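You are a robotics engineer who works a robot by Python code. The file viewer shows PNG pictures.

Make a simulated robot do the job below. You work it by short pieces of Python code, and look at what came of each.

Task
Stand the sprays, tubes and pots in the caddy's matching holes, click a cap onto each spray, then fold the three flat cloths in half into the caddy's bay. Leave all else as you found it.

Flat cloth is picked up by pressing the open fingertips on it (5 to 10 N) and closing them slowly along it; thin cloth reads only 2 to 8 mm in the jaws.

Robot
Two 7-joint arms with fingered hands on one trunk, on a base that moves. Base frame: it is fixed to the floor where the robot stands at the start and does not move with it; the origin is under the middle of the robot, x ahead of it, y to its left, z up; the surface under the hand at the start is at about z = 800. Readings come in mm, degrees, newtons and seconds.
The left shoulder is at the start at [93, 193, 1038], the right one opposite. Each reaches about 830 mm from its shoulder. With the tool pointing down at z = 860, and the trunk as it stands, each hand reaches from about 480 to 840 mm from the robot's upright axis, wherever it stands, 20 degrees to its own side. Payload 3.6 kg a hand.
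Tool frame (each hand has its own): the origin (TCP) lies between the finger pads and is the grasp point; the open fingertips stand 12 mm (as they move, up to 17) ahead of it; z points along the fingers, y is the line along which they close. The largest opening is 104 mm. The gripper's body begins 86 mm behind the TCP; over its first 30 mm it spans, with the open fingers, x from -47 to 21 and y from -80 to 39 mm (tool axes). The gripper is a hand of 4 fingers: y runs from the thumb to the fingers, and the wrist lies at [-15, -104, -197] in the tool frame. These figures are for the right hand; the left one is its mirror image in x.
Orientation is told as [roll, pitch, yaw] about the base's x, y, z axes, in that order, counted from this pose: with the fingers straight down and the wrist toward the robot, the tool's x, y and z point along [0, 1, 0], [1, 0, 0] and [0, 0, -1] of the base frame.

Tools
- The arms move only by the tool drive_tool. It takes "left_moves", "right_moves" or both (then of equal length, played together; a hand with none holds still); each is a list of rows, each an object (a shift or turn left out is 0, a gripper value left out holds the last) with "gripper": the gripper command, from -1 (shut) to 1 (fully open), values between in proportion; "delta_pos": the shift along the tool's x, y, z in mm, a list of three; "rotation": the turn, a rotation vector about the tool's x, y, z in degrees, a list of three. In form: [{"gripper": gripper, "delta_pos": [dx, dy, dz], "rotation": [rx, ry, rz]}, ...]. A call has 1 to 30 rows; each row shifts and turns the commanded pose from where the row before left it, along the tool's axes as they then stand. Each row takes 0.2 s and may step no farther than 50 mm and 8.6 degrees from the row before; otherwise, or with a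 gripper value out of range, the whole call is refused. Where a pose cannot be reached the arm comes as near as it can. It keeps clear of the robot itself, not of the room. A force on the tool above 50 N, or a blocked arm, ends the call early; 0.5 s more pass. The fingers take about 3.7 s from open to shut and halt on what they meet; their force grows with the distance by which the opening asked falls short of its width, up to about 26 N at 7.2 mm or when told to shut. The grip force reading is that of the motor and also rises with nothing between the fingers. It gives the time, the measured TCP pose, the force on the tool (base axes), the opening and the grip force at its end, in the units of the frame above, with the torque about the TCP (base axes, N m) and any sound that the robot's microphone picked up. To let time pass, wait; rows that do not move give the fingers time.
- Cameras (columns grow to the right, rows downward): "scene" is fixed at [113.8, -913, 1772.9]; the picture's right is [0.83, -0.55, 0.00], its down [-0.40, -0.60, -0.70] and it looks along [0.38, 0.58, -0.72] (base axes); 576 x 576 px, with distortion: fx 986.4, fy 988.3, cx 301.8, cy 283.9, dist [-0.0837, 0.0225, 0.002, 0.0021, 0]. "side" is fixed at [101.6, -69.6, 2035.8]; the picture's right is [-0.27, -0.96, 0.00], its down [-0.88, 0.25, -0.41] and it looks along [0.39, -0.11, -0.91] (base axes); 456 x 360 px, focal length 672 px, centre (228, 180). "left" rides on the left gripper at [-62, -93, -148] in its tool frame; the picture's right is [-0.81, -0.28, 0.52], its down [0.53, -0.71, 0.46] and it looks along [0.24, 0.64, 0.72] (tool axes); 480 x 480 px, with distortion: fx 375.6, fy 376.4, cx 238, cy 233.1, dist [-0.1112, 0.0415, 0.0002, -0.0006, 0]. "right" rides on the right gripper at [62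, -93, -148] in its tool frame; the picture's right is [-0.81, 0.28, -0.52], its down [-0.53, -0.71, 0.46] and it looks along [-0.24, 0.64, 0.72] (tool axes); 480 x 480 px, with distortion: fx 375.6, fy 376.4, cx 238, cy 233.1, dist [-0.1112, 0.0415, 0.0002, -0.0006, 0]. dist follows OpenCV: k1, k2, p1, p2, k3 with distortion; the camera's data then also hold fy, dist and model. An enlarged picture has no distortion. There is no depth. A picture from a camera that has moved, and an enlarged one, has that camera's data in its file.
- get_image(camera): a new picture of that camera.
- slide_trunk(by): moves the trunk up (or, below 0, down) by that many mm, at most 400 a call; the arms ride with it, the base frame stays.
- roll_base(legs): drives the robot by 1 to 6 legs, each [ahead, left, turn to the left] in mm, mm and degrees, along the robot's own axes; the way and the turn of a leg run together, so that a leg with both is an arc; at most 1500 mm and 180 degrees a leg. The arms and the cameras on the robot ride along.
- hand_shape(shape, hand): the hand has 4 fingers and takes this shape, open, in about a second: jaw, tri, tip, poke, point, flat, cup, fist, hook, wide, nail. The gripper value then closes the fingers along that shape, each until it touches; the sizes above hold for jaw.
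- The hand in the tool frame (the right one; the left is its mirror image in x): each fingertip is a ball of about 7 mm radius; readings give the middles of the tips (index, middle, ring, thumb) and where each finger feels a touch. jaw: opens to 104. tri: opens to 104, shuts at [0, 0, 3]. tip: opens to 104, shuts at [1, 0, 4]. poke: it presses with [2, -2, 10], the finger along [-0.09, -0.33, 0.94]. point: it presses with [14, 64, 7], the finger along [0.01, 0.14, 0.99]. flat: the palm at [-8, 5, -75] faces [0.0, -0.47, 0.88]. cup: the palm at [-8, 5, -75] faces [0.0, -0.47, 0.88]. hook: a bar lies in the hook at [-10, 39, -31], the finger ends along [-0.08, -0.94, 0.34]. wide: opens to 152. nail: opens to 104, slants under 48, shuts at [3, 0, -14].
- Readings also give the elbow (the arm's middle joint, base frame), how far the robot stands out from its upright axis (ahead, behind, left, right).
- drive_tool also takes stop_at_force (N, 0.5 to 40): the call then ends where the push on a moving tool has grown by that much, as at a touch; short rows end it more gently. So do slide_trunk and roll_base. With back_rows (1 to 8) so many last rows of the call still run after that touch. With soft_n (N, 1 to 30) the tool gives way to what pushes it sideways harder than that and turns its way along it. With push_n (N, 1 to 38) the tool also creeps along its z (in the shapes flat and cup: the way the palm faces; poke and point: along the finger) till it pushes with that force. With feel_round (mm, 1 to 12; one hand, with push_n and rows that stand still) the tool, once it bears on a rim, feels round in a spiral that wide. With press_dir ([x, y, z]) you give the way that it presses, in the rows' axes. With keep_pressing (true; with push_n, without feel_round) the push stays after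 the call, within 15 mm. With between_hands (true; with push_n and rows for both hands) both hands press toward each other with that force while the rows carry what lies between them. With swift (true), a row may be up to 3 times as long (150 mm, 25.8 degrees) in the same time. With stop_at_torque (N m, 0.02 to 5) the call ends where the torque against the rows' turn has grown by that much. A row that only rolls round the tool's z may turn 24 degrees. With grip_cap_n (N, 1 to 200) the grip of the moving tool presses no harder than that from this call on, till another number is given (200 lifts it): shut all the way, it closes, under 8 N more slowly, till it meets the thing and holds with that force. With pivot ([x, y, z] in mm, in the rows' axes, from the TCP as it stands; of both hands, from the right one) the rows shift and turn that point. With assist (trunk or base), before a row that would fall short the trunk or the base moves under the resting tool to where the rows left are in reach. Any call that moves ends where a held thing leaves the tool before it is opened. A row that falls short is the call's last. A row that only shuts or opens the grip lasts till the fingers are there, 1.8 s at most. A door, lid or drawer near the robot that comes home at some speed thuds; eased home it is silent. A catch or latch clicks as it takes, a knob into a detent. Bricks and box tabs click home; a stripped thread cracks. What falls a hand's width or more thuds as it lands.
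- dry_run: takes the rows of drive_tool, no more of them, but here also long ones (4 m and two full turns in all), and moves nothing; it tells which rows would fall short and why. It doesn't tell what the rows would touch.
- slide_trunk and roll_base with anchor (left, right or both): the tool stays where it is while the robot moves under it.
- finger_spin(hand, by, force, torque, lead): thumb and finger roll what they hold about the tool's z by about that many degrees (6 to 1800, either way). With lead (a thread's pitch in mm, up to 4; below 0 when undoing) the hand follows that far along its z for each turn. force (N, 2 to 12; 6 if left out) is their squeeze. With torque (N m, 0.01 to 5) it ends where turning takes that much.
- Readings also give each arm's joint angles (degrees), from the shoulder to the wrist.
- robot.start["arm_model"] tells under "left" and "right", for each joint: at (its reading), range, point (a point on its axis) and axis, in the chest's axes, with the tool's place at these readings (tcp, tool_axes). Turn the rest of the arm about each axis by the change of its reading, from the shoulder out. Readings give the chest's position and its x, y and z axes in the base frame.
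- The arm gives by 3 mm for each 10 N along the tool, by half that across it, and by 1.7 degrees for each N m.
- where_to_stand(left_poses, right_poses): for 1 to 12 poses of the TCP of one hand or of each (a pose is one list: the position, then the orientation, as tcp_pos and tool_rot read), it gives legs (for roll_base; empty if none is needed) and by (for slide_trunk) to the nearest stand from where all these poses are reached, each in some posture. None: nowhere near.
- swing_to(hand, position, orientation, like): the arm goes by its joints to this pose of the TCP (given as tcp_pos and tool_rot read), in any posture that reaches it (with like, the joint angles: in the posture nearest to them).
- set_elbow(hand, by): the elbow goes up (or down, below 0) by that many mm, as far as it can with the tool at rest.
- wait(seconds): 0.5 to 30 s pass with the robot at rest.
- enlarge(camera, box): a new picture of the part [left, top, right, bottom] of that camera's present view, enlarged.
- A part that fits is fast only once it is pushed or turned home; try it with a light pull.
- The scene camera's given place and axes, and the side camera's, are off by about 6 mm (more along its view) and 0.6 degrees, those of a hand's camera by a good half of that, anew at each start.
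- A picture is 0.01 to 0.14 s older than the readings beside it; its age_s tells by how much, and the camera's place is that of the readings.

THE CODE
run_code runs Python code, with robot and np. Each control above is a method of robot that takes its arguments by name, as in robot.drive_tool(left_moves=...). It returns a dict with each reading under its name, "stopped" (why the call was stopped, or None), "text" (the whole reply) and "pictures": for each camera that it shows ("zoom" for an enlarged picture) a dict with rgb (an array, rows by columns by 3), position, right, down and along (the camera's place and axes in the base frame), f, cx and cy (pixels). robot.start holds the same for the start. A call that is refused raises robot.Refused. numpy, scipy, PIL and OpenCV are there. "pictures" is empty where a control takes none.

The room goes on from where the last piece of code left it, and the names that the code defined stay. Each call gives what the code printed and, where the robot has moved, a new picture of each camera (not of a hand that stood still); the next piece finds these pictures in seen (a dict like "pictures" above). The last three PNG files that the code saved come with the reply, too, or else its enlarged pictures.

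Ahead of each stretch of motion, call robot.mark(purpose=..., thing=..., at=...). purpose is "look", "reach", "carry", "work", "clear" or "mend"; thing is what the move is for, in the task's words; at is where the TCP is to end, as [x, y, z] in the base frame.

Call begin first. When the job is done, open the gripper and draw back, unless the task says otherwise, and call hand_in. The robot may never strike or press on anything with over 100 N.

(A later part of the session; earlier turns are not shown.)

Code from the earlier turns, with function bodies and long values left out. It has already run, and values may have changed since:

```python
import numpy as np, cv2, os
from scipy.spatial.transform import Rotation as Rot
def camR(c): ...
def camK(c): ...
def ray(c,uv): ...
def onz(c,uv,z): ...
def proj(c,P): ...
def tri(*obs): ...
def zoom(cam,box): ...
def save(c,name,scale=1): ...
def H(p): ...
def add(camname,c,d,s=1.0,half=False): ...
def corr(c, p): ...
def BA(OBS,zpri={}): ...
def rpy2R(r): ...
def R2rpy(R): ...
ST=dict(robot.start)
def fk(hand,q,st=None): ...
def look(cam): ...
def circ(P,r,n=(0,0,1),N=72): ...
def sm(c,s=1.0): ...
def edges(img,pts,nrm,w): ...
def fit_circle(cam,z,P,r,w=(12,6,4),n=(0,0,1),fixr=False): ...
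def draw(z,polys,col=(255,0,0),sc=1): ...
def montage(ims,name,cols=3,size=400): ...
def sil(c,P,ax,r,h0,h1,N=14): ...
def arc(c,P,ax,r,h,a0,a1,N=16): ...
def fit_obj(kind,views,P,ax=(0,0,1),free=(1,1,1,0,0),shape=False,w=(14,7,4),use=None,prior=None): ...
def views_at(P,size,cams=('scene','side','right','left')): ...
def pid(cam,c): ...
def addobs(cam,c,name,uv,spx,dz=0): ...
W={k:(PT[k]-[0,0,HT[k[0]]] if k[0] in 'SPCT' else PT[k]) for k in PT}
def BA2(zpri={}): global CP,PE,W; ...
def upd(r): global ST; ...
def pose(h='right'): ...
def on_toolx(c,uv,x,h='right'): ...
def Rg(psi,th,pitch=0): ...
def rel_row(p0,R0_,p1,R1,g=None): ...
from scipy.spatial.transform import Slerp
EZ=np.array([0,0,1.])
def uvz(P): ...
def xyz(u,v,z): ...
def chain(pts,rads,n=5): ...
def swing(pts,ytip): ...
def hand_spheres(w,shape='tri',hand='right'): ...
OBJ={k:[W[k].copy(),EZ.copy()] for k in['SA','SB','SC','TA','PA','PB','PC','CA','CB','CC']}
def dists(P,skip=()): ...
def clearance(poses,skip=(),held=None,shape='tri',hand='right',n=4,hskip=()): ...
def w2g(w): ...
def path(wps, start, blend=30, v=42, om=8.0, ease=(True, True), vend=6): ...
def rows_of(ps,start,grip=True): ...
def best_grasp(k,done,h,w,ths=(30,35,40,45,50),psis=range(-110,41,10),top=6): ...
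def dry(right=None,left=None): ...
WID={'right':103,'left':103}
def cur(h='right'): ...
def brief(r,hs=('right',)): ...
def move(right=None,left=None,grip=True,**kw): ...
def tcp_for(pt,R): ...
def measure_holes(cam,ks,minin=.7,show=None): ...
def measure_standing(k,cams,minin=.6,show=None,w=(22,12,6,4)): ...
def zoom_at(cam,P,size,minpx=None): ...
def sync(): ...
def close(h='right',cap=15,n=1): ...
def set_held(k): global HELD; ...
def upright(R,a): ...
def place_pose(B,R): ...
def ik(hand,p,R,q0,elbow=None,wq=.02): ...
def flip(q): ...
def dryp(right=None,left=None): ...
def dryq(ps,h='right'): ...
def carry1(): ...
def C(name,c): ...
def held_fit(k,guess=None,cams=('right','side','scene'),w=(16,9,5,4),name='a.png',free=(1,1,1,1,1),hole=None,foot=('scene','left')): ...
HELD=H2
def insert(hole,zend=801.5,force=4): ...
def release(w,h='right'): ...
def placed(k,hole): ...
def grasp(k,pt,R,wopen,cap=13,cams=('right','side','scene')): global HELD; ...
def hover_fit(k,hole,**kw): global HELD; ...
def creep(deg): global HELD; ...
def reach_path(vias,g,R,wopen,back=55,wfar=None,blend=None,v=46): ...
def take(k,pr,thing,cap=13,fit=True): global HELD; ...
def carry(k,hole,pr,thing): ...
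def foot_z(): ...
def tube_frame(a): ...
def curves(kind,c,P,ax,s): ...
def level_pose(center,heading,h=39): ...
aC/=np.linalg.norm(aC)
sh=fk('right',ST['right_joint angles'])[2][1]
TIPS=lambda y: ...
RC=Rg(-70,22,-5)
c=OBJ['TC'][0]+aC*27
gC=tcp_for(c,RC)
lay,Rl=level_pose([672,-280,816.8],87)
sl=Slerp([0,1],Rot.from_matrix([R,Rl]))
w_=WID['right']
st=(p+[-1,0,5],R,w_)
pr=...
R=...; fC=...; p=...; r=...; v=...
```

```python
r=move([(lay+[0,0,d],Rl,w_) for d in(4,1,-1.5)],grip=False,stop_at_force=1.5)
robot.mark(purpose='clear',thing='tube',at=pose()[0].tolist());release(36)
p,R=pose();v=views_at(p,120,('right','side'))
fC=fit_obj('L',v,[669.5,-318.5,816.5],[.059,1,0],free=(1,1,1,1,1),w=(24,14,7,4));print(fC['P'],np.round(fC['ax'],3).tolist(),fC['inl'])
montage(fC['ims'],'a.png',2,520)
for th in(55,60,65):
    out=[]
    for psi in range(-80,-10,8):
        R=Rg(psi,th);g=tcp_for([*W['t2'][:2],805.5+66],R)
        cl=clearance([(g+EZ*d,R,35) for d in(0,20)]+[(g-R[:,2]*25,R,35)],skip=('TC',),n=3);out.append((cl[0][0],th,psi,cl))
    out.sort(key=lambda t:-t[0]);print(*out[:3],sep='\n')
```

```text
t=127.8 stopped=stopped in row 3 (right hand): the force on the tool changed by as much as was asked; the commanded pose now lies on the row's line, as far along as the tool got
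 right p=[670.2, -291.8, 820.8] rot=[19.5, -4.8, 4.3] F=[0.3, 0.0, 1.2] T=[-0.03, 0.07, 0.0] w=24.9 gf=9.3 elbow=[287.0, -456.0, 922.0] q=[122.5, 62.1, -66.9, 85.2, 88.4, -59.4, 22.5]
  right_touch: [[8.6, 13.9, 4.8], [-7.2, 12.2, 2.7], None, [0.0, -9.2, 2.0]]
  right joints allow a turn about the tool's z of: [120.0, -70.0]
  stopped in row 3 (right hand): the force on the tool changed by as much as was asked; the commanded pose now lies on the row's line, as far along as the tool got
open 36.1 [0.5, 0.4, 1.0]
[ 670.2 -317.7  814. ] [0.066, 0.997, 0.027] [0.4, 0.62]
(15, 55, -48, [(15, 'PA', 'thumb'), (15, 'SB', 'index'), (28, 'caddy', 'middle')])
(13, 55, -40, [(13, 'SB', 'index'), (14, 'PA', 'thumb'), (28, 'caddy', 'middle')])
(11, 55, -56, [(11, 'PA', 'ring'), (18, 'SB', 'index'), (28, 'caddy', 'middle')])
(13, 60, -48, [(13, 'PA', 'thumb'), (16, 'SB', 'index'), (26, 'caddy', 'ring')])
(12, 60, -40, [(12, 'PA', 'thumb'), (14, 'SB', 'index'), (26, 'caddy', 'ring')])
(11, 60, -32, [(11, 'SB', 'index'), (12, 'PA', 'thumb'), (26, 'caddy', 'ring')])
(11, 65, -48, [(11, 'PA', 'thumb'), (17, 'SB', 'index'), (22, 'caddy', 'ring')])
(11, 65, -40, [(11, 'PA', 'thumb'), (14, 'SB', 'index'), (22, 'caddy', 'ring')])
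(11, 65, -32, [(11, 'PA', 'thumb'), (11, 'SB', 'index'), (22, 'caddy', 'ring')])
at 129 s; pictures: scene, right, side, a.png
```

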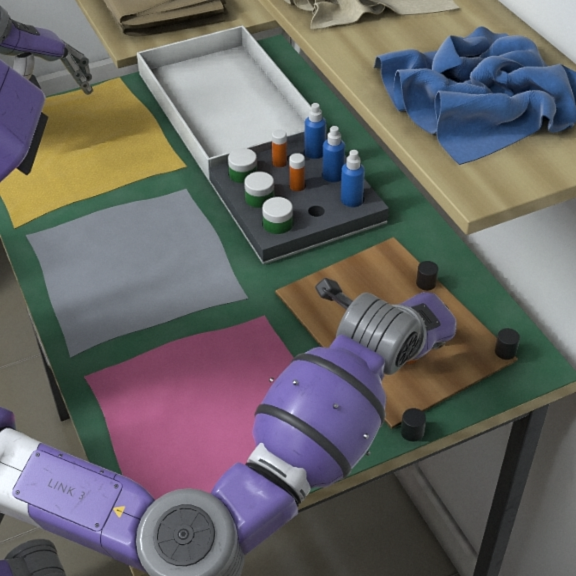

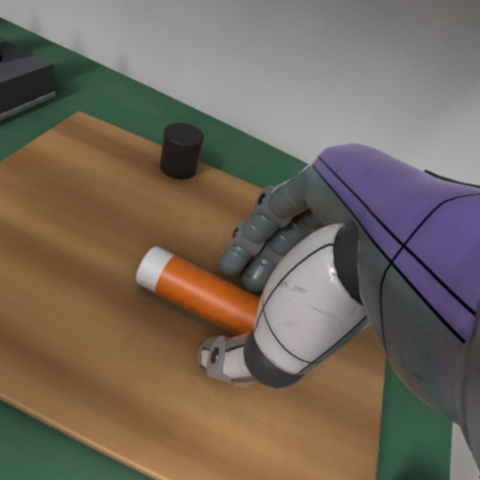

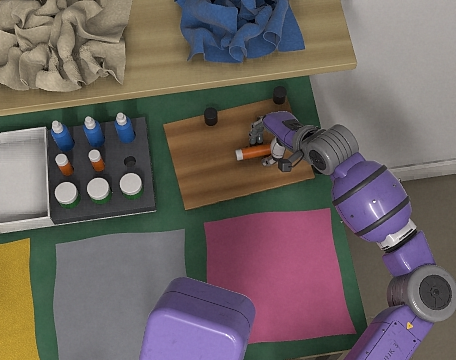

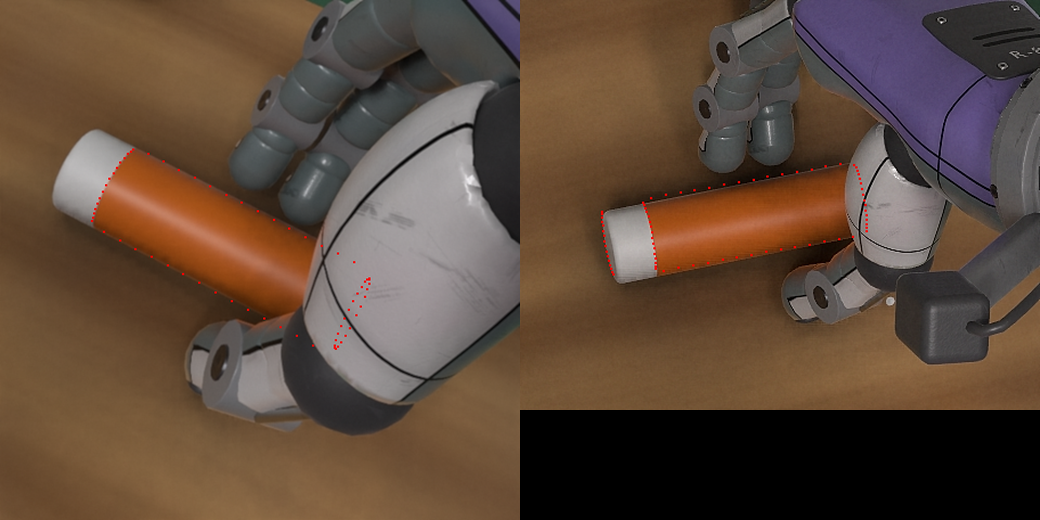

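```python
fC=fit_obj('L',v[:1],[669.8,-318.,816.5],[.066,1,0],free=(1,1,0,1,1),w=(14,7,4));print(fC['P'],np.round(fC['ax'],3).tolist(),fC['inl'])
aC=fC['ax']*[1,1,0];aC/=np.linalg.norm(aC);OBJ['TC']=[np.r_[fC['P'][:2],816.5],aC]
hd=np.degrees(np.arctan2(aC[1],aC[0]))
R2_=Rg(hd-90,-27,-3.5);g2=tcp_for(OBJ['TC'][0]+aC*66,R2_);g2[2]+=814.3-(TIPS(22)@R2_.T+g2)[:,2].min();print(g2,(TIPS(24)@R2_.T+g2)[:,2],(TIPS(16)@R2_.T+g2)[:,2])
p,R=pose();sl=Slerp([0,1],Rot.from_matrix([R,R2_]))
pr=path([(p+[0,6,6],sl(.12).as_matrix(),36),(g2+[0,0,6],R2_,36)],cur(),blend=4,v=30)
print(len(pr),clearance(pr,n=4))
if dryp(pr):
    robot.mark(purpose='reach',thing='tube',at=g2.tolist())
    r=move(pr,grip=False)
    p,R=pose();v=views_at(p-aC*20,120,('right','scene'))
    fC=fit_obj('L',v,OBJ['TC'][0],aC,free=(1,1,1,1,1),w=(24,14,7,4));print(fC['P'],np.round(fC['ax'],3).tolist(),fC['inl'],fC['P']+66*fC['ax'])
    montage(fC['ims'],'a.png',2,520)
```

```text
[ 670.1 -317.9  816.5] [0.082, 0.996, -0.033] [0.56]
[ 675.4 -250.5  820.1] [814.4 822.8 816.3] [813.9 822.3 816.8]
9 [(5, 'TC', 'index'), (9, 'board', 'middle'), (11, 'table', 'middle'), (41, 'CA', 'index')]
every row is in reach
t=131.6 stopped=None
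 right p=[675.2, -250.8, 826.1] rot=[-27.0, -3.5, -4.8] F=[-0.2, 0.2, 0.2] T=[-0.03, 0.0, -0.02] w=36.7 gf=0.1 elbow=[372.0, -375.0, 960.0] q=[136.2, 40.9, -84.9, 93.4, 46.6, -93.3, 44.3]
  right joints allow a turn about the tool's z of: [110.0, -100.0]
[ 668.3 -317.8  817.4] [0.065, 0.998, 0.003] [0.51, 0.91] [ 672.6 -251.9  817.6]
at 132 s; pictures: scene, right, side, a.png
```

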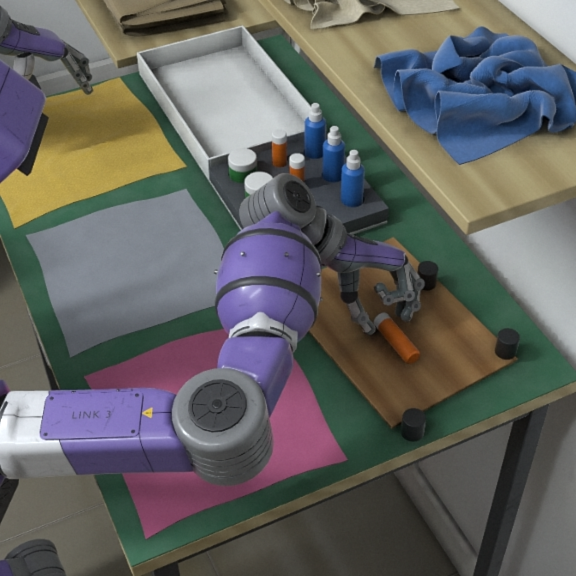

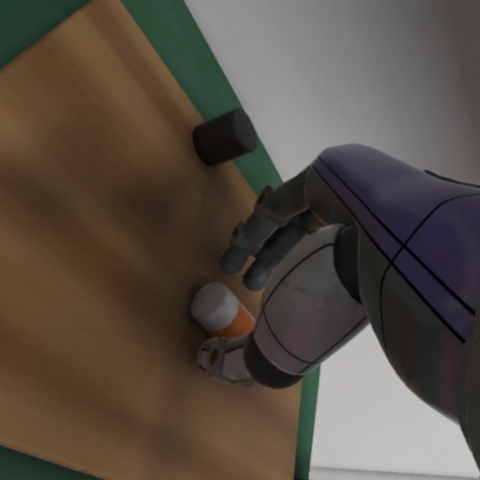

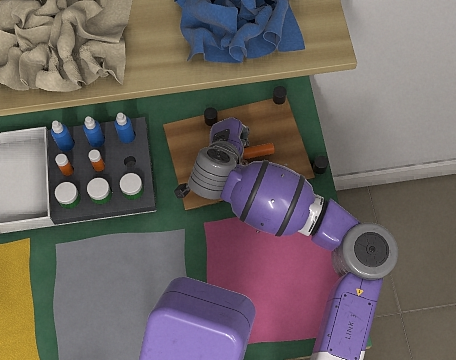

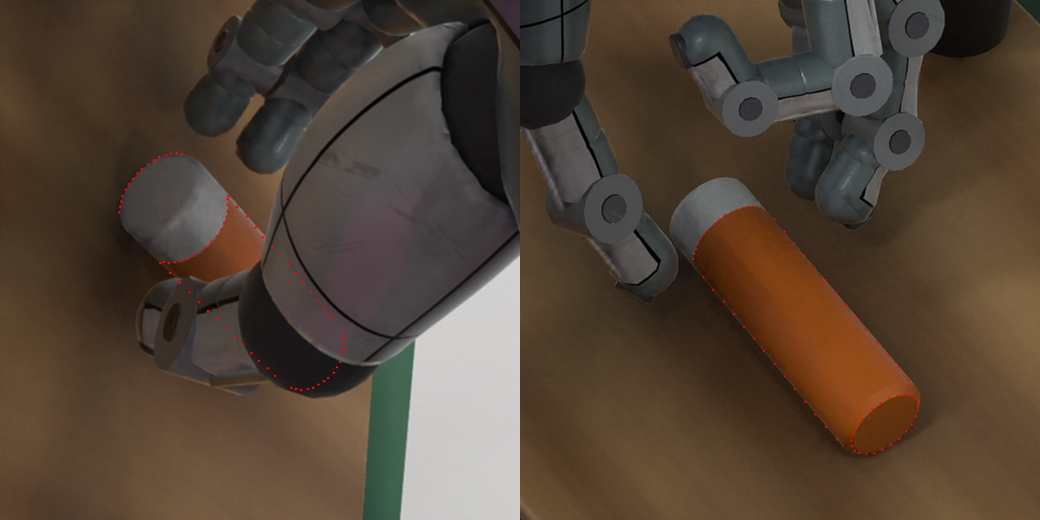

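```python
aC=fC['ax']*[1,1,0];aC/=np.linalg.norm(aC);OBJ['TC']=[np.r_[fC['P'][:2],816.8],aC]
R2_=Rg(-4,-27,-3.5);g2n=tcp_for(OBJ['TC'][0]+aC*64,R2_);g2n[2]=g2[2]
r=move([(g2n+[0,0,d],R2_,36) for d in(3.5,.5,-1.2)],grip=False,stop_at_force=2)
p,R=pose()
r=upd(robot.drive_tool(right_moves=[{'delta_pos':(R.T@np.array([0,0,-.8])).tolist(),'gripper':w2g(31)},{'gripper':-1}],grip_cap_n=10));brief(r);WID['right']=r['right_gripper_width']
p,R=pose();print(np.array(ST['right_fingertips'])@R.T+p)
v=views_at(p-aC*20,120,('right','scene'))
fC=fit_obj('L',v,OBJ['TC'][0],aC,free=(1,1,1,1,1),w=(24,14,7,4));print(fC['P'],np.round(fC['ax'],3).tolist(),fC['inl'],fC['P']+64*fC['ax'])
montage(fC['ims'],'a.png',2,520)
OBJ['TC']=[fC['P'],fC['ax']];set_held('TC');creep(2)
hov,Rh=place_pose(W['t2']+[0,0,8],Rg(-47,60));print(R2rpy(Rh))
sl=Slerp([0,1],Rot.from_matrix([R,Rh]));w_=WID['right'];st=(p+[0,0,5],R,w_)
pr=[st]+path([(p+[0,8,45],sl(.15).as_matrix()),(np.array([690,-130,918.]),sl(.8).as_matrix()),(hov+[-2,-10,16],Rh),(hov,Rh)],st,blend=[25,50,12],v=38)
for q in pr: print(q[0],R2rpy(q[1]),clearance([q],skip=('TC',),held=HELD,n=3))
dryp(pr)
```

```text
t=132.5 stopped=None
 right p=[672.7, -251.6, 820.2] rot=[-27.0, -3.5, -4.0] F=[0.3, -0.4, 2.2] T=[-0.01, 0.02, -0.02] w=37.0 gf=0.0 elbow=[369.0, -379.0, 956.0] q=[135.5, 41.8, -85.0, 94.7, 46.2, -92.6, 44.4]
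  right_touch: [[11.8, 26.3, 12.7], None, None, None]
  right joints allow a turn about the tool's z of: [110.0, -100.0]
t=133.9 stopped=stopped in row 2 (right hand): the held thing left the tool; the commanded pose is now the measured one
 right p=[673.0, -251.2, 820.4] rot=[-27.0, -3.8, -4.0] F=[0.6, 0.0, 1.8] T=[0.0, 0.04, -0.03] w=24.9 gf=9.8 elbow=[369.0, -379.0, 956.0] q=[135.5, 41.8, -84.9, 94.9, 45.9, -92.6, 44.6]
  right_touch: [[8.4, 15.0, 3.9], [-7.2, 13.0, 4.3], None, [0.7, -7.4, 2.1]]
  right joints allow a turn about the tool's z of: [110.0, -100.0]
  stopped in row 2 (right hand): the held thing left the tool; the commanded pose is now the measured one
[[ 692.7 -247.1  814.7]
 [ 690.5 -262.5  822.9]
 [ 662.6 -243.5  888.2]
 [ 658.9 -250.3  818.3]]
[ 665.8 -316.7  817.2] [0.133, 0.991, 0.005] [0.7, 0.81] [ 674.3 -253.3  817.5]
[ 61.   -3.7 -47. ]
[ 673.  -251.2  825.4] [-27.   -3.8  -4. ] [(6, 'held-board', ''), (9, 'board', 'index'), (9, 'held-table', '')]
[ 673.  -249.7  833.1] [-24.6  -4.7  -5. ] [(11, 'held-board', ''), (14, 'held-table', ''), (17, 'board', 'index')]
[ 673.1 -246.   848.7] [-19.5  -6.5  -7.2] [(21, 'held-board', ''), (23, 'held-table', ''), (34, 'board', 'thumb')]
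[ 674.1 -237.   864. ] [-12.4  -8.6 -10.5] [(28, 'held-board', ''), (31, 'held-table', ''), (49, 'board', 'thumb')]
[ 675.8 -224.4  873.9] [ -5.2 -10.3 -14. ] [(31, 'held-board', ''), (34, 'held-table', ''), (58, 'board', 'thumb')]
[ 678.  -210.2  880.7] [  2.2 -11.5 -17.8] [(32, 'held-board', ''), (34, 'held-table', ''), (64, 'board', 'thumb')]
[ 680.1 -196.1  887.3] [  9.7 -12.2 -21.7] [(32, 'held-board', ''), (35, 'held-table', ''), (71, 'board', 'thumb')]
[ 682.2 -182.   893.8] [ 17.2 -12.5 -25.6] [(34, 'held-board', ''), (37, 'held-table', ''), (75, 'held-CA', '')]
[ 684.3 -167.7  900.3] [ 24.7 -12.2 -29.6] [(36, 'held-board', ''), (39, 'held-table', ''), (74, 'held-CA', '')]
[ 686.8 -151.9  906.5] [ 32.1 -11.4 -33.5] [(39, 'held-board', ''), (42, 'held-table', ''), (75, 'held-CA', '')]
[ 689.9 -133.3  912.2] [ 39.5 -10.1 -37.2] [(43, 'held-board', ''), (46, 'held-table', ''), (80, 'held-caddy', '')]
[ 693.8 -110.5  916.9] [ 46.7  -8.4 -40.7] [(46, 'held-board', ''), (49, 'held-table', ''), (52, 'held-caddy', '')]
[699.4 -79.9 919.3] [ 53.6  -6.4 -43.9] [(24, 'held-caddy', ''), (48, 'held-PA', ''), (52, 'held-table', '')]
[704.5 -52.6 919.9] [ 58.7  -4.5 -46.1] [(24, 'held-caddy', ''), (32, 'held-PA', ''), (38, 'SB', 'index')]
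[707.7 -36.1 912.7] [ 60.9  -3.7 -47. ] [(17, 'held-caddy', ''), (29, 'SB', 'index'), (29, 'held-PA', '')]
[708.8 -30.5 904.2] [ 61.   -3.7 -47. ] [(9, 'held-caddy', ''), (27, 'SB', 'middle'), (29, 'held-PA', '')]
every row is in reach
at 134 s; pictures: scene, right, side, a.png
```

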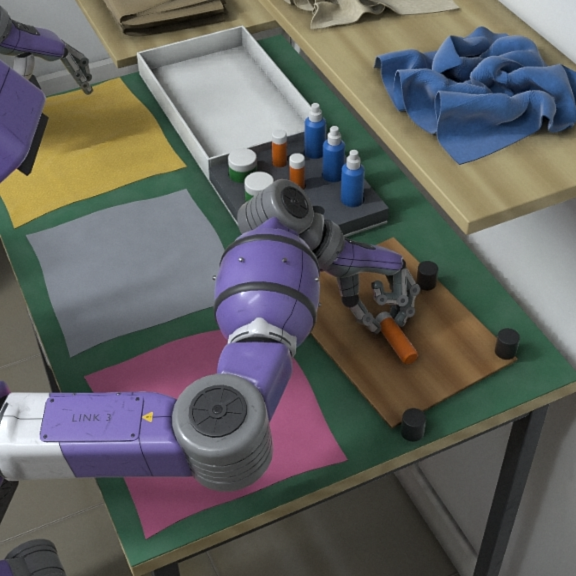

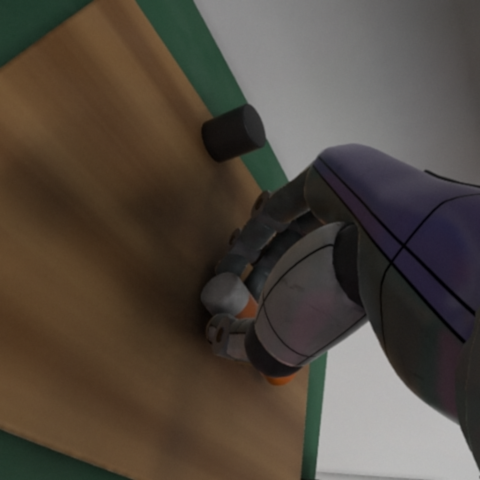

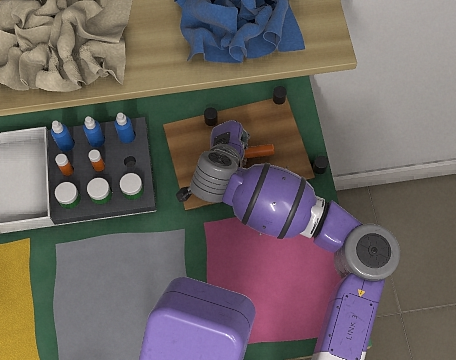

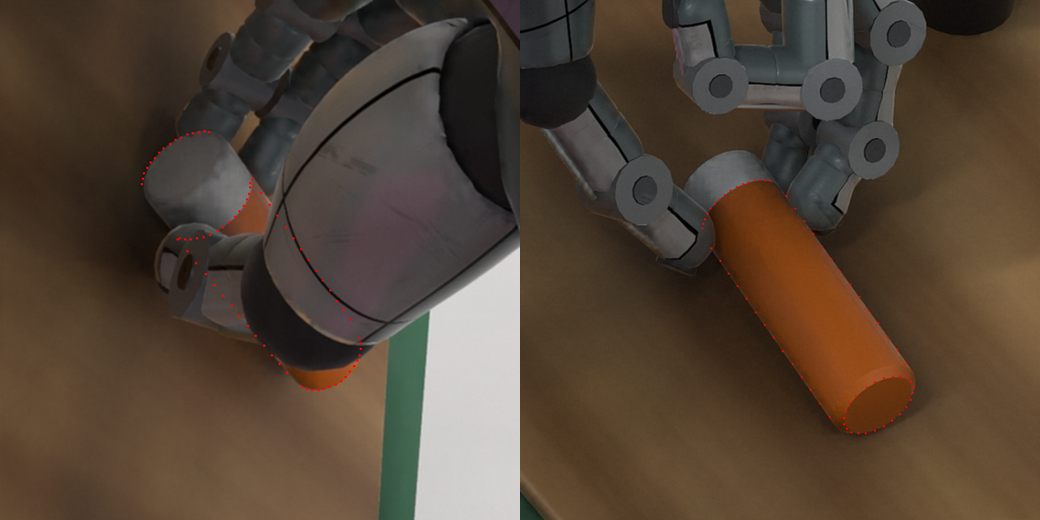

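```python
robot.mark(purpose='carry',thing='tube',at=(hov-[0,0,31]).tolist())
r=move(pr,grip=False)
if not r['stopped']: f=hover_fit('TC','t2',w=(26,14,7,4))
```

```text
t=137.6 stopped=None
 right p=[709.4, -31.1, 903.4] rot=[60.9, -3.4, -47.2] F=[0.4, 0.1, -0.1] T=[-0.02, 0.03, -0.02] w=21.8 gf=7.1 elbow=[398.0, -325.0, 883.0] q=[118.4, 29.8, -65.4, 106.6, 19.6, -81.7, 133.3]
  right_touch: [[8.1, 13.4, 3.5], [-7.6, 12.1, 4.9], None, [1.1, -7.3, 2.7]]
  right joints allow a turn about the tool's z of: [90.0, -360.0]
fit [714.5 -28.5 836.8] tilt [-1.2 -0.5] inl [0.37, 0.53, 0.33, 0.34] shift [ 2.2  1.5 -0.6]
foot-hole [2.58, 1.09, 6.57]
at 138 s; pictures: scene, right, side, a.png
```

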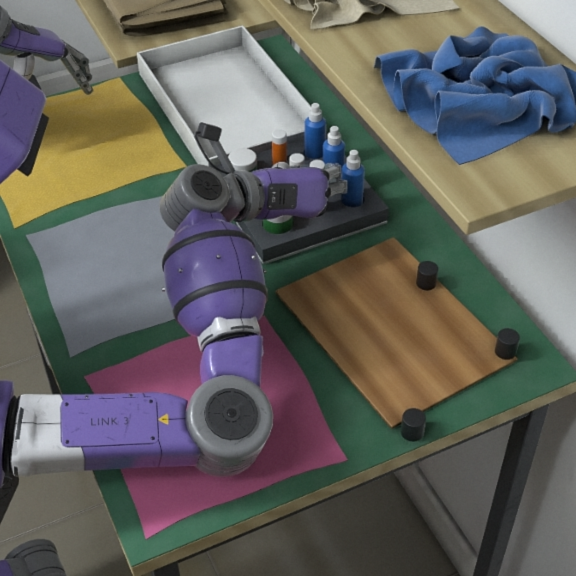

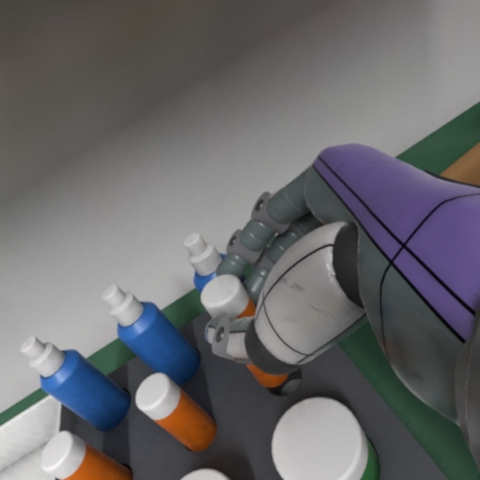

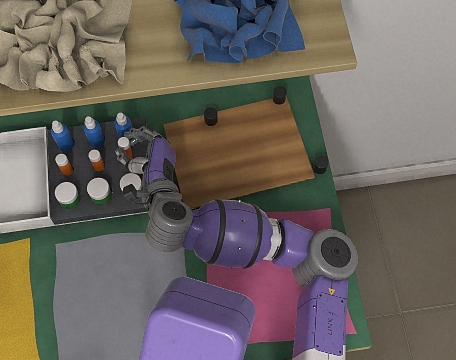

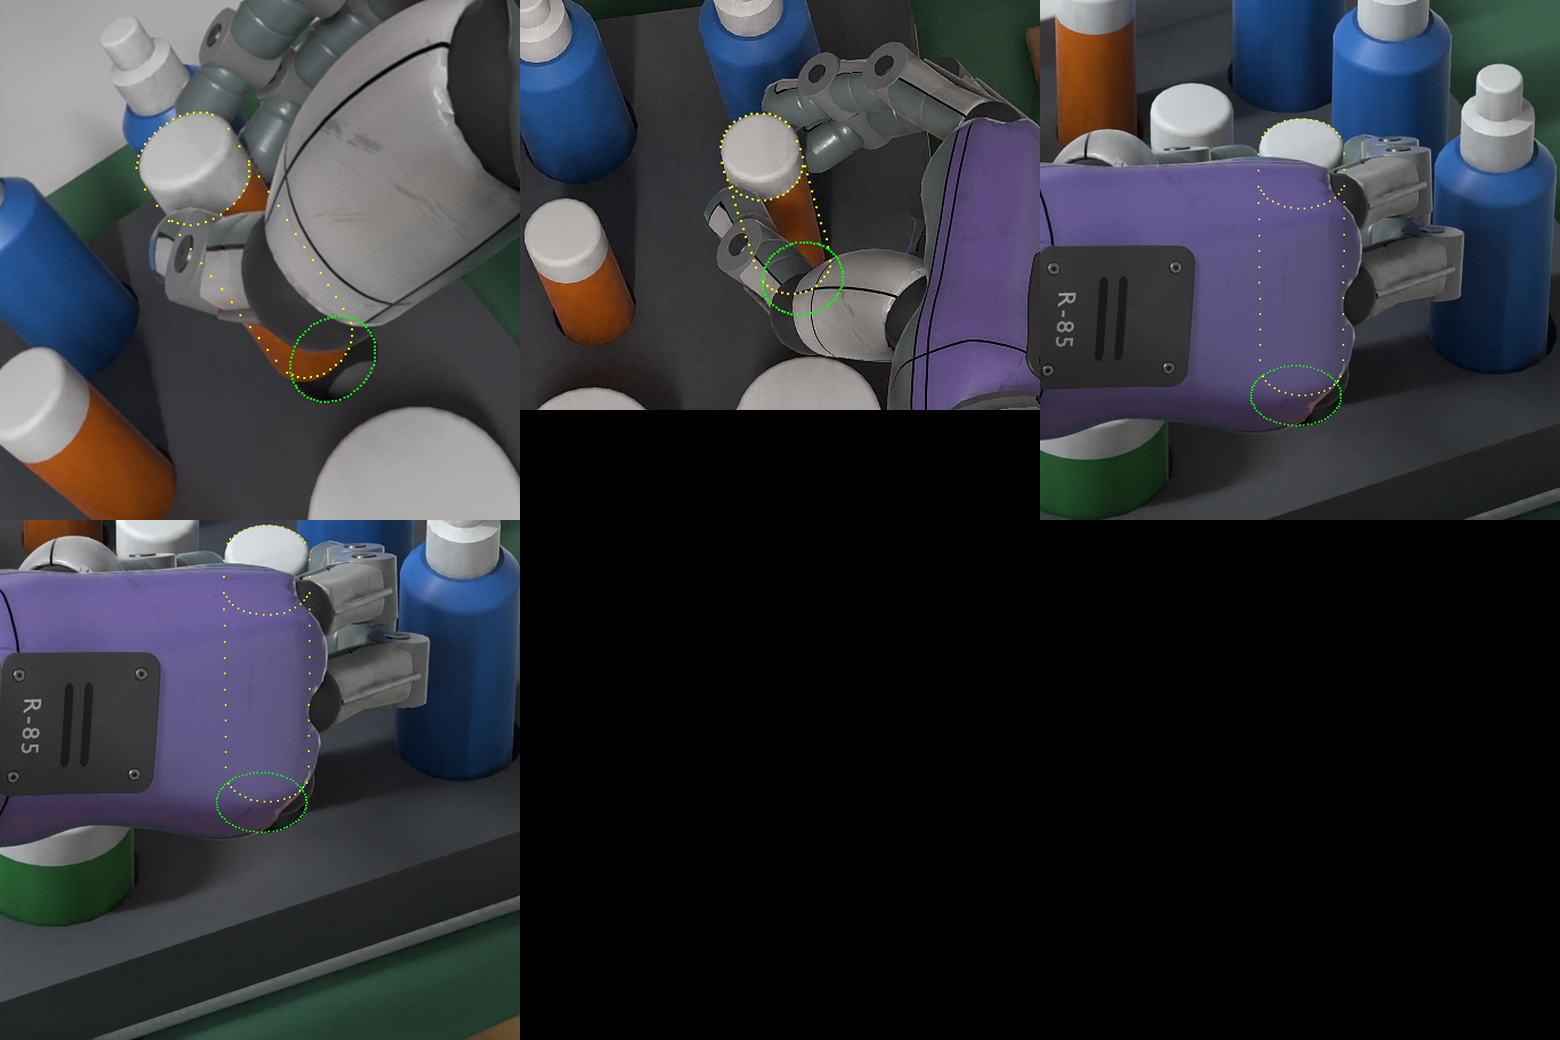

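```python
r=upd(robot.slide_trunk(by=100,anchor='right'));brief(r,('right','left'));print(r['chest position'])
ims=[];measure_holes('right',['t2'],minin=2)
f=hover_fit('TC','t2',w=(16,9,5,4))
```

```text
t=139.8 stopped=None
 right p=[709.4, -30.7, 903.1] rot=[60.9, -3.4, -47.1] F=[0.2, 0.2, 0.3] T=[-0.04, 0.07, -0.03] w=20.4 gf=7.1 elbow=[362.0, -323.0, 943.0] q=[105.0, 29.7, -73.0, 99.8, 8.8, -70.4, 140.6]
 left p=[470.4, 339.8, 999.6] rot=[0.0, 0.1, 0.0] F=[-0.2, -0.1, 0.1] T=[0.0, -0.01, 0.0] w=103.6 gf=0.1 elbow=[197.0, 486.0, 1003.0] q=[92.8, 71.7, -16.4, 118.9, 76.9, -102.0, 33.2]
  right_touch: [[8.3, 13.3, 3.4], [-8.2, 12.1, 4.6], None, [1.3, -9.3, 3.4]]
[76.7, 0.0, 1049.1]
t2 right 0.36 [-0.2 -0.2 -0.3]
fit [715.  -27.7 836.2] tilt [-1.4 -0.6] inl [0.46, 0.68, 0.33, 0.32] shift [ 0.5  0.4 -0.3]
foot-hole [3.06, 1.91, 6.0]
at 140 s; pictures: scene, left, side, a.png
```

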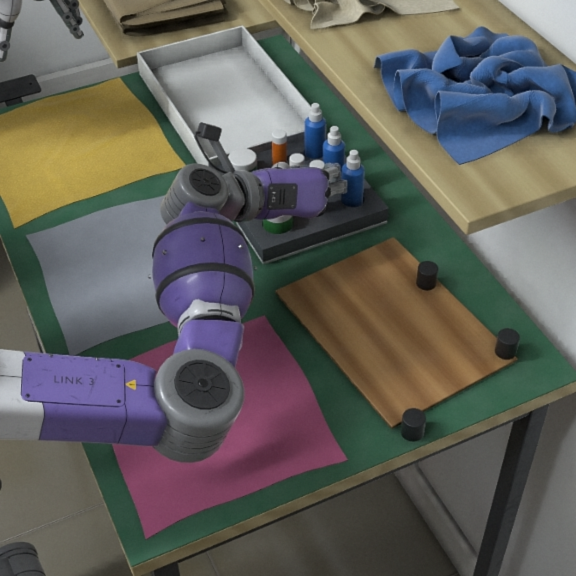

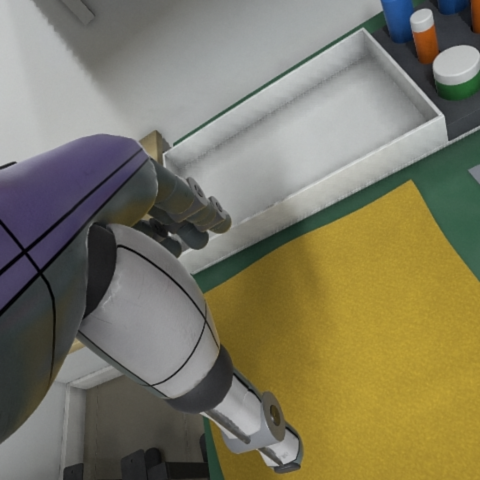

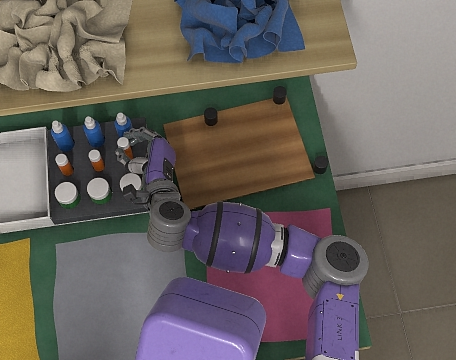

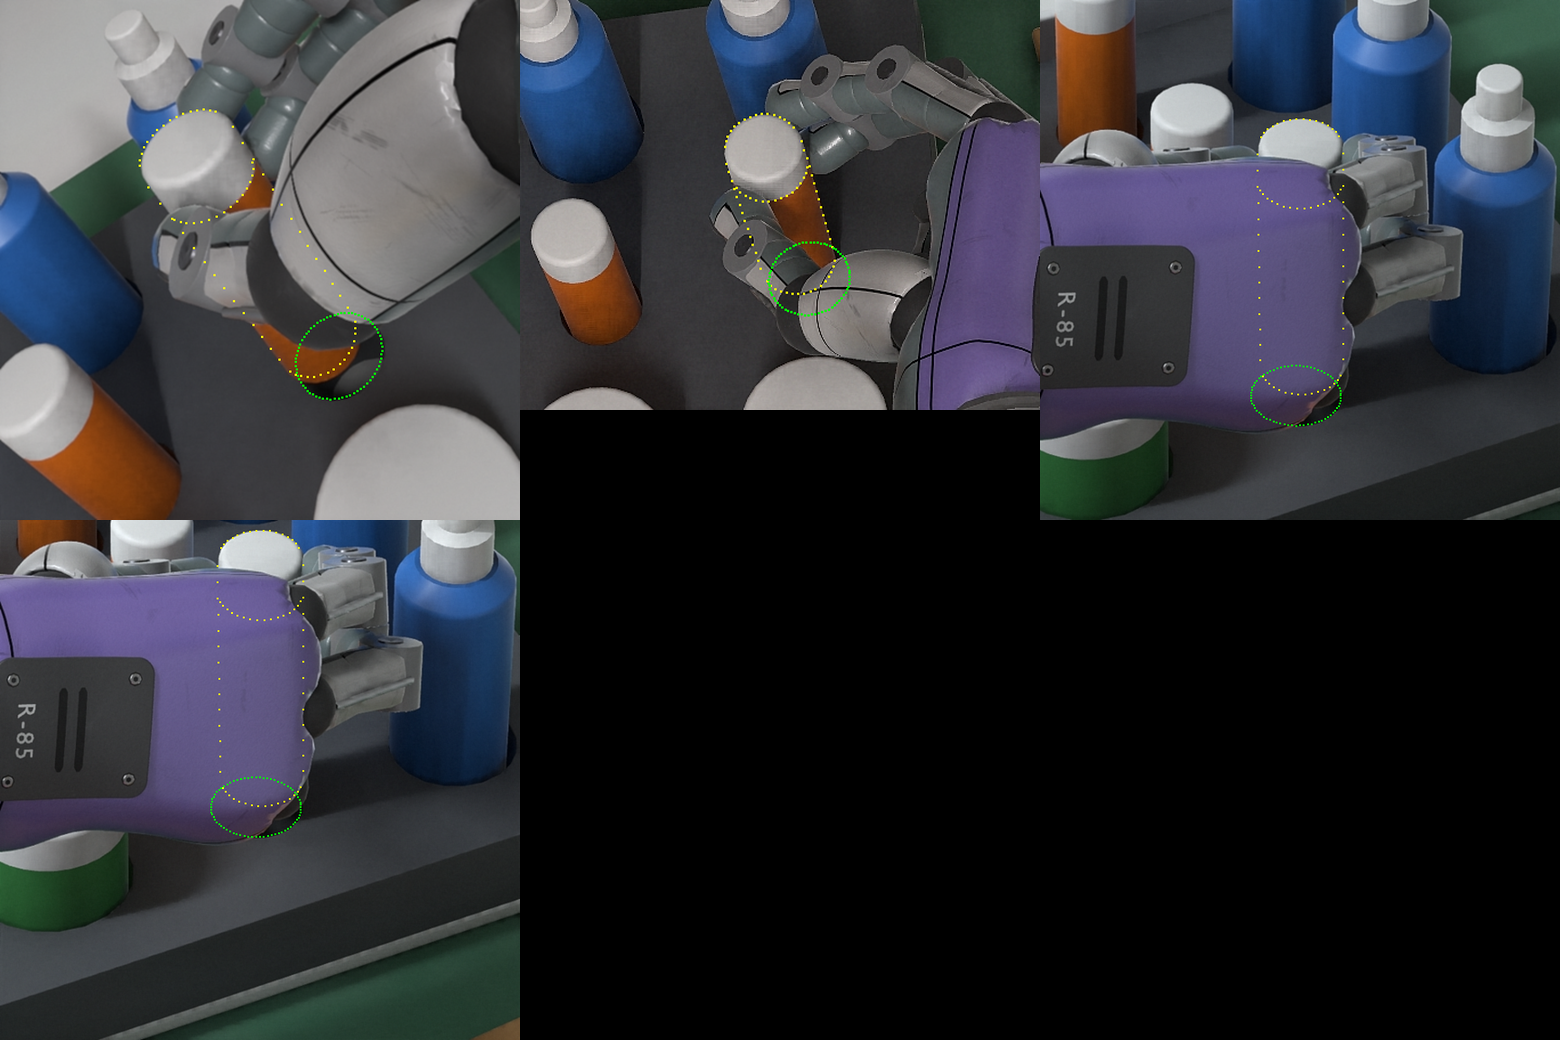

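```python
measure_holes('right',['t2'],minin=2)
f=hover_fit('TC','t2',w=(20,12,6,4),cams=('right','side'),foot=('right',))
f=hover_fit('TC','t2',w=(12,6,4),cams=('right','side'),foot=('right',))
```

```text
t2 right 0.39 [-0.2 -0.2 -0.3]
fit [712.9 -27.6 836.2] tilt [ 0.3 -0.7] inl [0.61, 0.58, 0.25] shift [-2.1  0.1 -0. ]
foot-hole [0.95, 2.0, 6.0]
fit [712.9 -27.6 836.2] tilt [ 0.3 -0.7] inl [0.62, 0.58, 0.25] shift [ 0.1 -0.  -0.1]
foot-hole [1.01, 1.99, 5.94]
at 140 s; pictures: a.png
```

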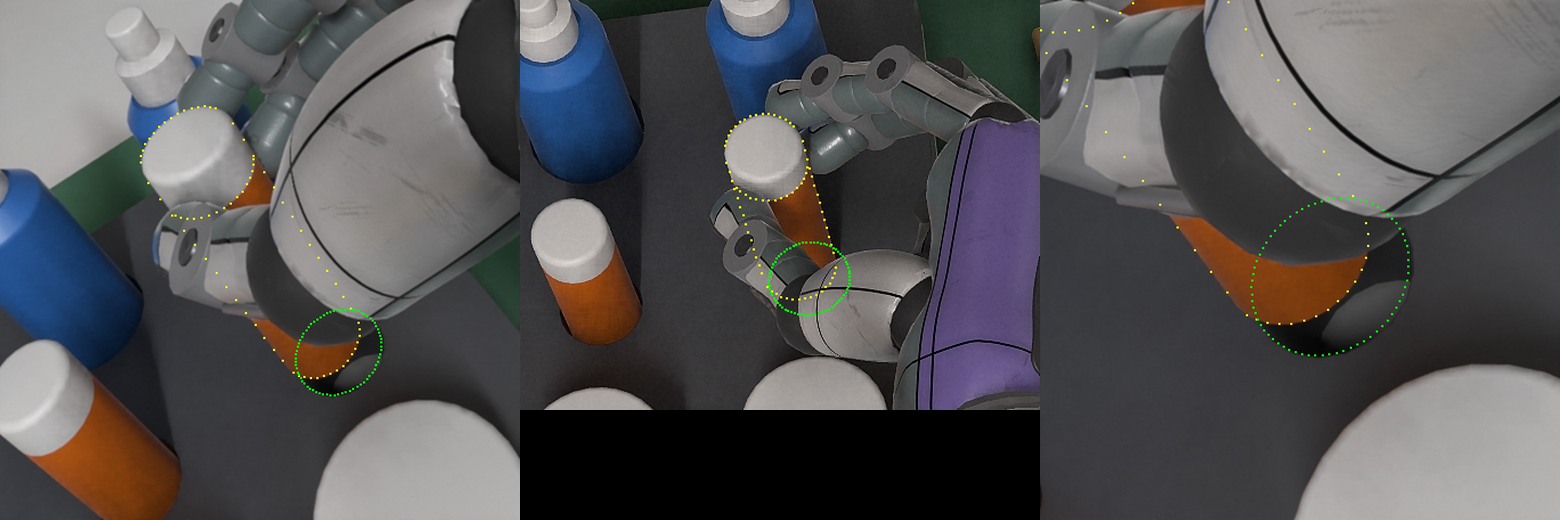

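```python
vreg=v
creep(.3);r=insert('t2',802.5)
if foot_z()<808.5:
    placed('TC','t2');p,R=pose()
    robot.mark(purpose='clear',thing='tube',at=(p-R[:,2]*55).tolist());release(34)
cs=C('scene',vreg[1][1]);pp=np.array([673,-251.2,820.4]);RR=rpy2R([-27,-3.8,-4]);k=576/520
for n,uv,x in[('ringPIP',(312,91),-34),('ringDIP',(200,87),-32),('midPIP',(378,33),-18),('midDIP',(355,148),-16),('thIP',(123,190),-9),('midtip',(300,200),-8)]:
    o,vv=ray(cs,np.array(uv)*k);o=RR.T@(o-pp);vv=RR.T@vv;print(n,o+vv*(x-o[0])/vv[0])
print(vv, 9/520*120)
```

```text
t=141.9 stopped=None
 right p=[707.9, -32.0, 871.7] rot=[60.4, -4.4, -47.1] F=[-0.4, 0.1, 3.2] T=[-0.04, -0.01, -0.05] w=20.7 gf=9.6 elbow=[356.0, -322.0, 926.0] q=[101.3, 29.5, -73.8, 98.7, 4.1, -68.6, 141.8]
  right_touch: [[7.9, 12.9, 2.9], [-7.5, 12.1, 4.5], None, [2.5, -8.9, 3.1]]
  right joints allow a turn about the tool's z of: [160.0, -90.0]
foot now [  0.1  -0.3 804.8]
open 33.3 [0.3, 0.3, 0.4]
ringPIP [-34.   16.6 -35. ]
ringDIP [-32.   -9.6 -47.3]
midPIP [-18.   44.  -33.4]
midDIP [-16.   31.6  -7.2]
thIP [ -9.  -25.9 -20. ]
midtip [-8.  17.7  3.2]
[0.8 0.4 0.4] 2.076923076923077
at 143 s; pictures: scene, right, side
```

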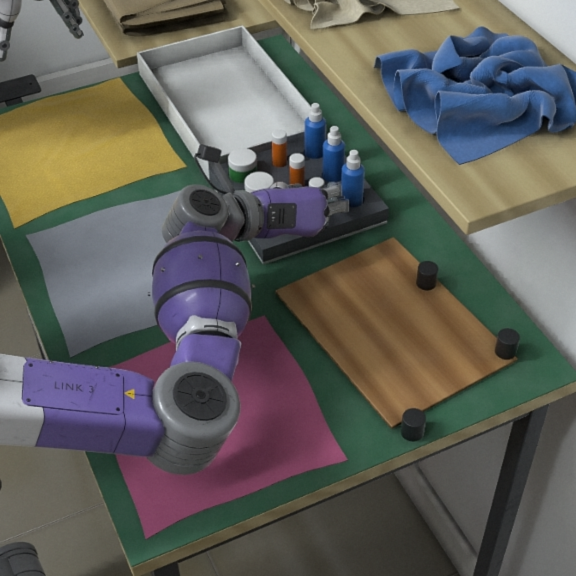

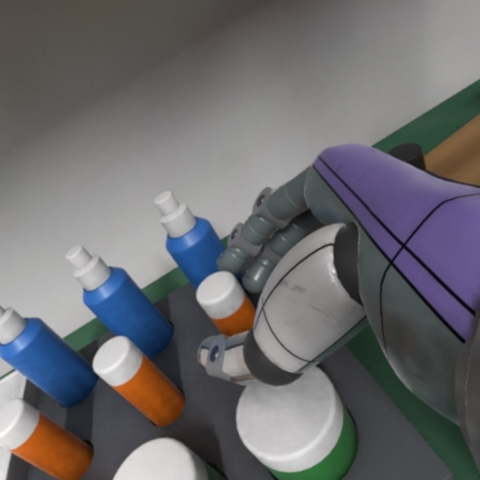

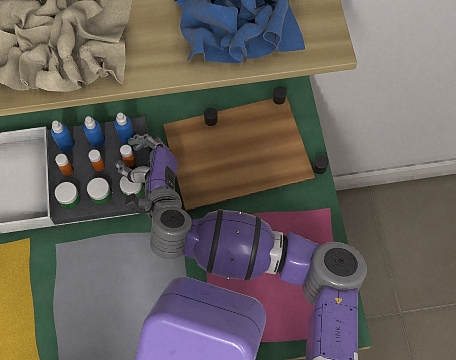

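```python
def hand_spheres(w,shape='tri',hand='right'):
    y=w/2+7;S={};t=np.clip((58.5-y)/41,0,1.3);L=lambda a,b:np.array(a,float)*(1-t)+np.array(b,float)*t
    S['index']=chain([(7,25,-88),L((9,55,-42),(9,40,-33)),L((9.5,62,-12),(9,31,-7)),(9,y,3.5)],[11,10,9,7.5])
    S['middle']=chain([(-11,27,-90),L((-10,60,-41),(-10,44,-33.4)),L((-8.5,63,-10),(-8.5,31.6,-7)),(-8.5,y,3.8)],[11,10,9,7.5])
    S['ring']=chain([(-30,27,-86),L((-28,27,-30),(-27,17,-34)),L((-26,-2,-32),(-25,-10,-47)),L((-25,-7,-49),(-25,-6,-63))],[11,10,9,7]) if shape=='tri' else chain([(-30,27,-86),L((-29,55,-42),(-29,40,-35)),L((-28,62,-14),(-28,31,-10)),(-28,y,0)],[11,10,9,7.5])
    S['thumb']=chain([(-3,-42,-100),L((0,-47,-55),(0,-36,-50)),L((0,-55,-23),(0,-28,-20)),(0,-y,2.5)],[19,13,10,7.5])
    S['palm']=chain([(4,20,-94),(2,-45,-125)],[17,20])+chain([(-30,20,-94),(-28,-45,-125)],[17,20])+[np.array([-15,-62,-141,42])]
    S['cam']=[np.array([65,-100,-156,22])];S['wrist']=[np.array([-15,-104,-197,56])]
    A=np.vstack([np.array(v) for v in S.values()]);lab=sum([[k]*len(v) for k,v in S.items()],[])
    if hand=='left': A[:,0]*=-1
    return A,lab
out=[]
for th in(25,30,35,40,45):
    for psi in range(-90,1,10):
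        R=Rg(psi,th);g=tcp_for([*W['s0'][:2],891.5+19],R)
        cl=clearance([(g,R,38),(g+EZ*28,R,26)],skip=('SA','CA','CB','CC'),n=3);out.append((cl[0][0],th,psi,cl))
out.sort(key=lambda t:-t[0]);print(*out[:12],sep='\n')
```

```text
(5, 40, -90, [(5, 'SC', 'middle'), (6, 'shelf', 'cam'), (33, 'TA', 'ring')])
(5, 40, -50, [(5, 'SC', 'ring'), (7, 'shelf', 'cam'), (35, 'TA', 'thumb')])
(5, 45, -90, [(5, 'SC', 'middle'), (11, 'shelf', 'cam'), (29, 'TA', 'ring')])
(3, 45, -50, [(3, 'SC', 'ring'), (15, 'shelf', 'cam'), (35, 'TA', 'thumb')])
(2, 35, -60, [(2, 'shelf', 'cam'), (3, 'SC', 'middle'), (39, 'TA', 'thumb')])
(2, 35, -50, [(2, 'shelf', 'cam'), (6, 'SC', 'ring'), (36, 'TA', 'thumb')])
(2, 35, -40, [(2, 'SC', 'ring'), (2, 'shelf', 'cam'), (33, 'TA', 'thumb')])
(1, 35, -80, [(1, 'SC', 'middle'), (2, 'shelf', 'cam'), (39, 'TA', 'ring')])
(1, 35, -70, [(1, 'SC', 'middle'), (2, 'shelf', 'cam'), (40, 'TB', 'ring')])
(1, 35, -30, [(1, 'SC', 'ring'), (1, 'shelf', 'wrist'), (31, 'TA', 'thumb')])
(1, 40, -60, [(1, 'SC', 'middle'), (6, 'shelf', 'cam'), (38, 'TA', 'thumb')])
(0, 40, -80, [(0, 'SC', 'middle'), (6, 'shelf', 'cam'), (35, 'TA', 'ring')])
at 143 s; pictures: none, as the robot has not moved
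```

```python
p,R=pose();cc=p+R@np.array([66,-102,-158.])
v=views_at(cc,110,('scene','side'));montage([draw(z,[proj(C(n,z),cc)],(255,0,0)) for n,z in v],'a.png',2,576)
out=[]
for pit in(-6,-10,-14):
  for th in(20,25,30,35,40):
    for psi in range(-90,1,5):
        R=Rg(psi,th,pit);g=tcp_for([*W['s0'][:2],891.5+19],R)
        cl=clearance([(g,R,38),(g+EZ*28,R,26)],skip=('SA','CA','CB','CC'),n=3);out.append((cl[0][0],pit,th,psi,cl))
for pit in(-6,-10,-14):
    o=sorted([t for t in out if t[1]==pit],key=lambda t:-t[0]);print(*o[:6],sep='\n')
```

```text
(11, -6, 30, -50, [(11, 'shelf', 'cam'), (12, 'SC', 'ring'), (34, 'TA', 'thumb')])
(10, -6, 30, -55, [(10, 'SC', 'middle'), (11, 'shelf', 'cam'), (36, 'TA', 'thumb')])
(10, -6, 30, -45, [(10, 'SC', 'ring'), (11, 'shelf', 'cam'), (33, 'TA', 'thumb')])
(9, -6, 35, -55, [(9, 'SC', 'middle'), (14, 'shelf', 'cam'), (35, 'TA', 'thumb')])
(9, -6, 35, -50, [(9, 'SC', 'ring'), (15, 'shelf', 'cam'), (33, 'TA', 'thumb')])
(8, -6, 30, -60, [(8, 'SC', 'middle'), (11, 'shelf', 'cam'), (37, 'TA', 'thumb')])
(16, -10, 25, -50, [(16, 'SC', 'middle'), (17, 'shelf', 'wrist'), (33, 'TA', 'thumb')])
(15, -10, 25, -45, [(15, 'SC', 'ring'), (18, 'shelf', 'wrist'), (31, 'TA', 'thumb')])
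(14, -10, 25, -55, [(14, 'SC', 'middle'), (15, 'shelf', 'wrist'), (35, 'TA', 'thumb')])
(14, -10, 30, -50, [(14, 'SC', 'ring'), (20, 'shelf', 'cam'), (33, 'TA', 'thumb')])
(13, -10, 25, -40, [(13, 'SC', 'ring'), (18, 'shelf', 'wrist'), (30, 'TA', 'thumb')])
(13, -10, 25, -35, [(13, 'SC', 'ring'), (16, 'shelf', 'wrist'), (29, 'TA', 'thumb')])
(19, -14, 20, -45, [(19, 'shelf', 'wrist'), (20, 'SC', 'ring'), (31, 'TA', 'thumb')])
(19, -14, 20, -40, [(19, 'SC', 'ring'), (20, 'shelf', 'wrist'), (29, 'TA', 'thumb')])
(18, -14, 20, -35, [(18, 'SC', 'ring'), (21, 'shelf', 'wrist'), (28, 'TA', 'thumb')])
(18, -14, 25, -50, [(18, 'SC', 'middle'), (28, 'shelf', 'cam'), (32, 'TA', 'thumb')])
(17, -14, 20, -50, [(17, 'shelf', 'wrist'), (19, 'SC', 'middle'), (32, 'TA', 'thumb')])
(17, -14, 20, -30, [(17, 'SC', 'ring'), (20, 'shelf', 'wrist'), (27, 'TA', 'thumb')])
at 143 s; pictures: a.png
```

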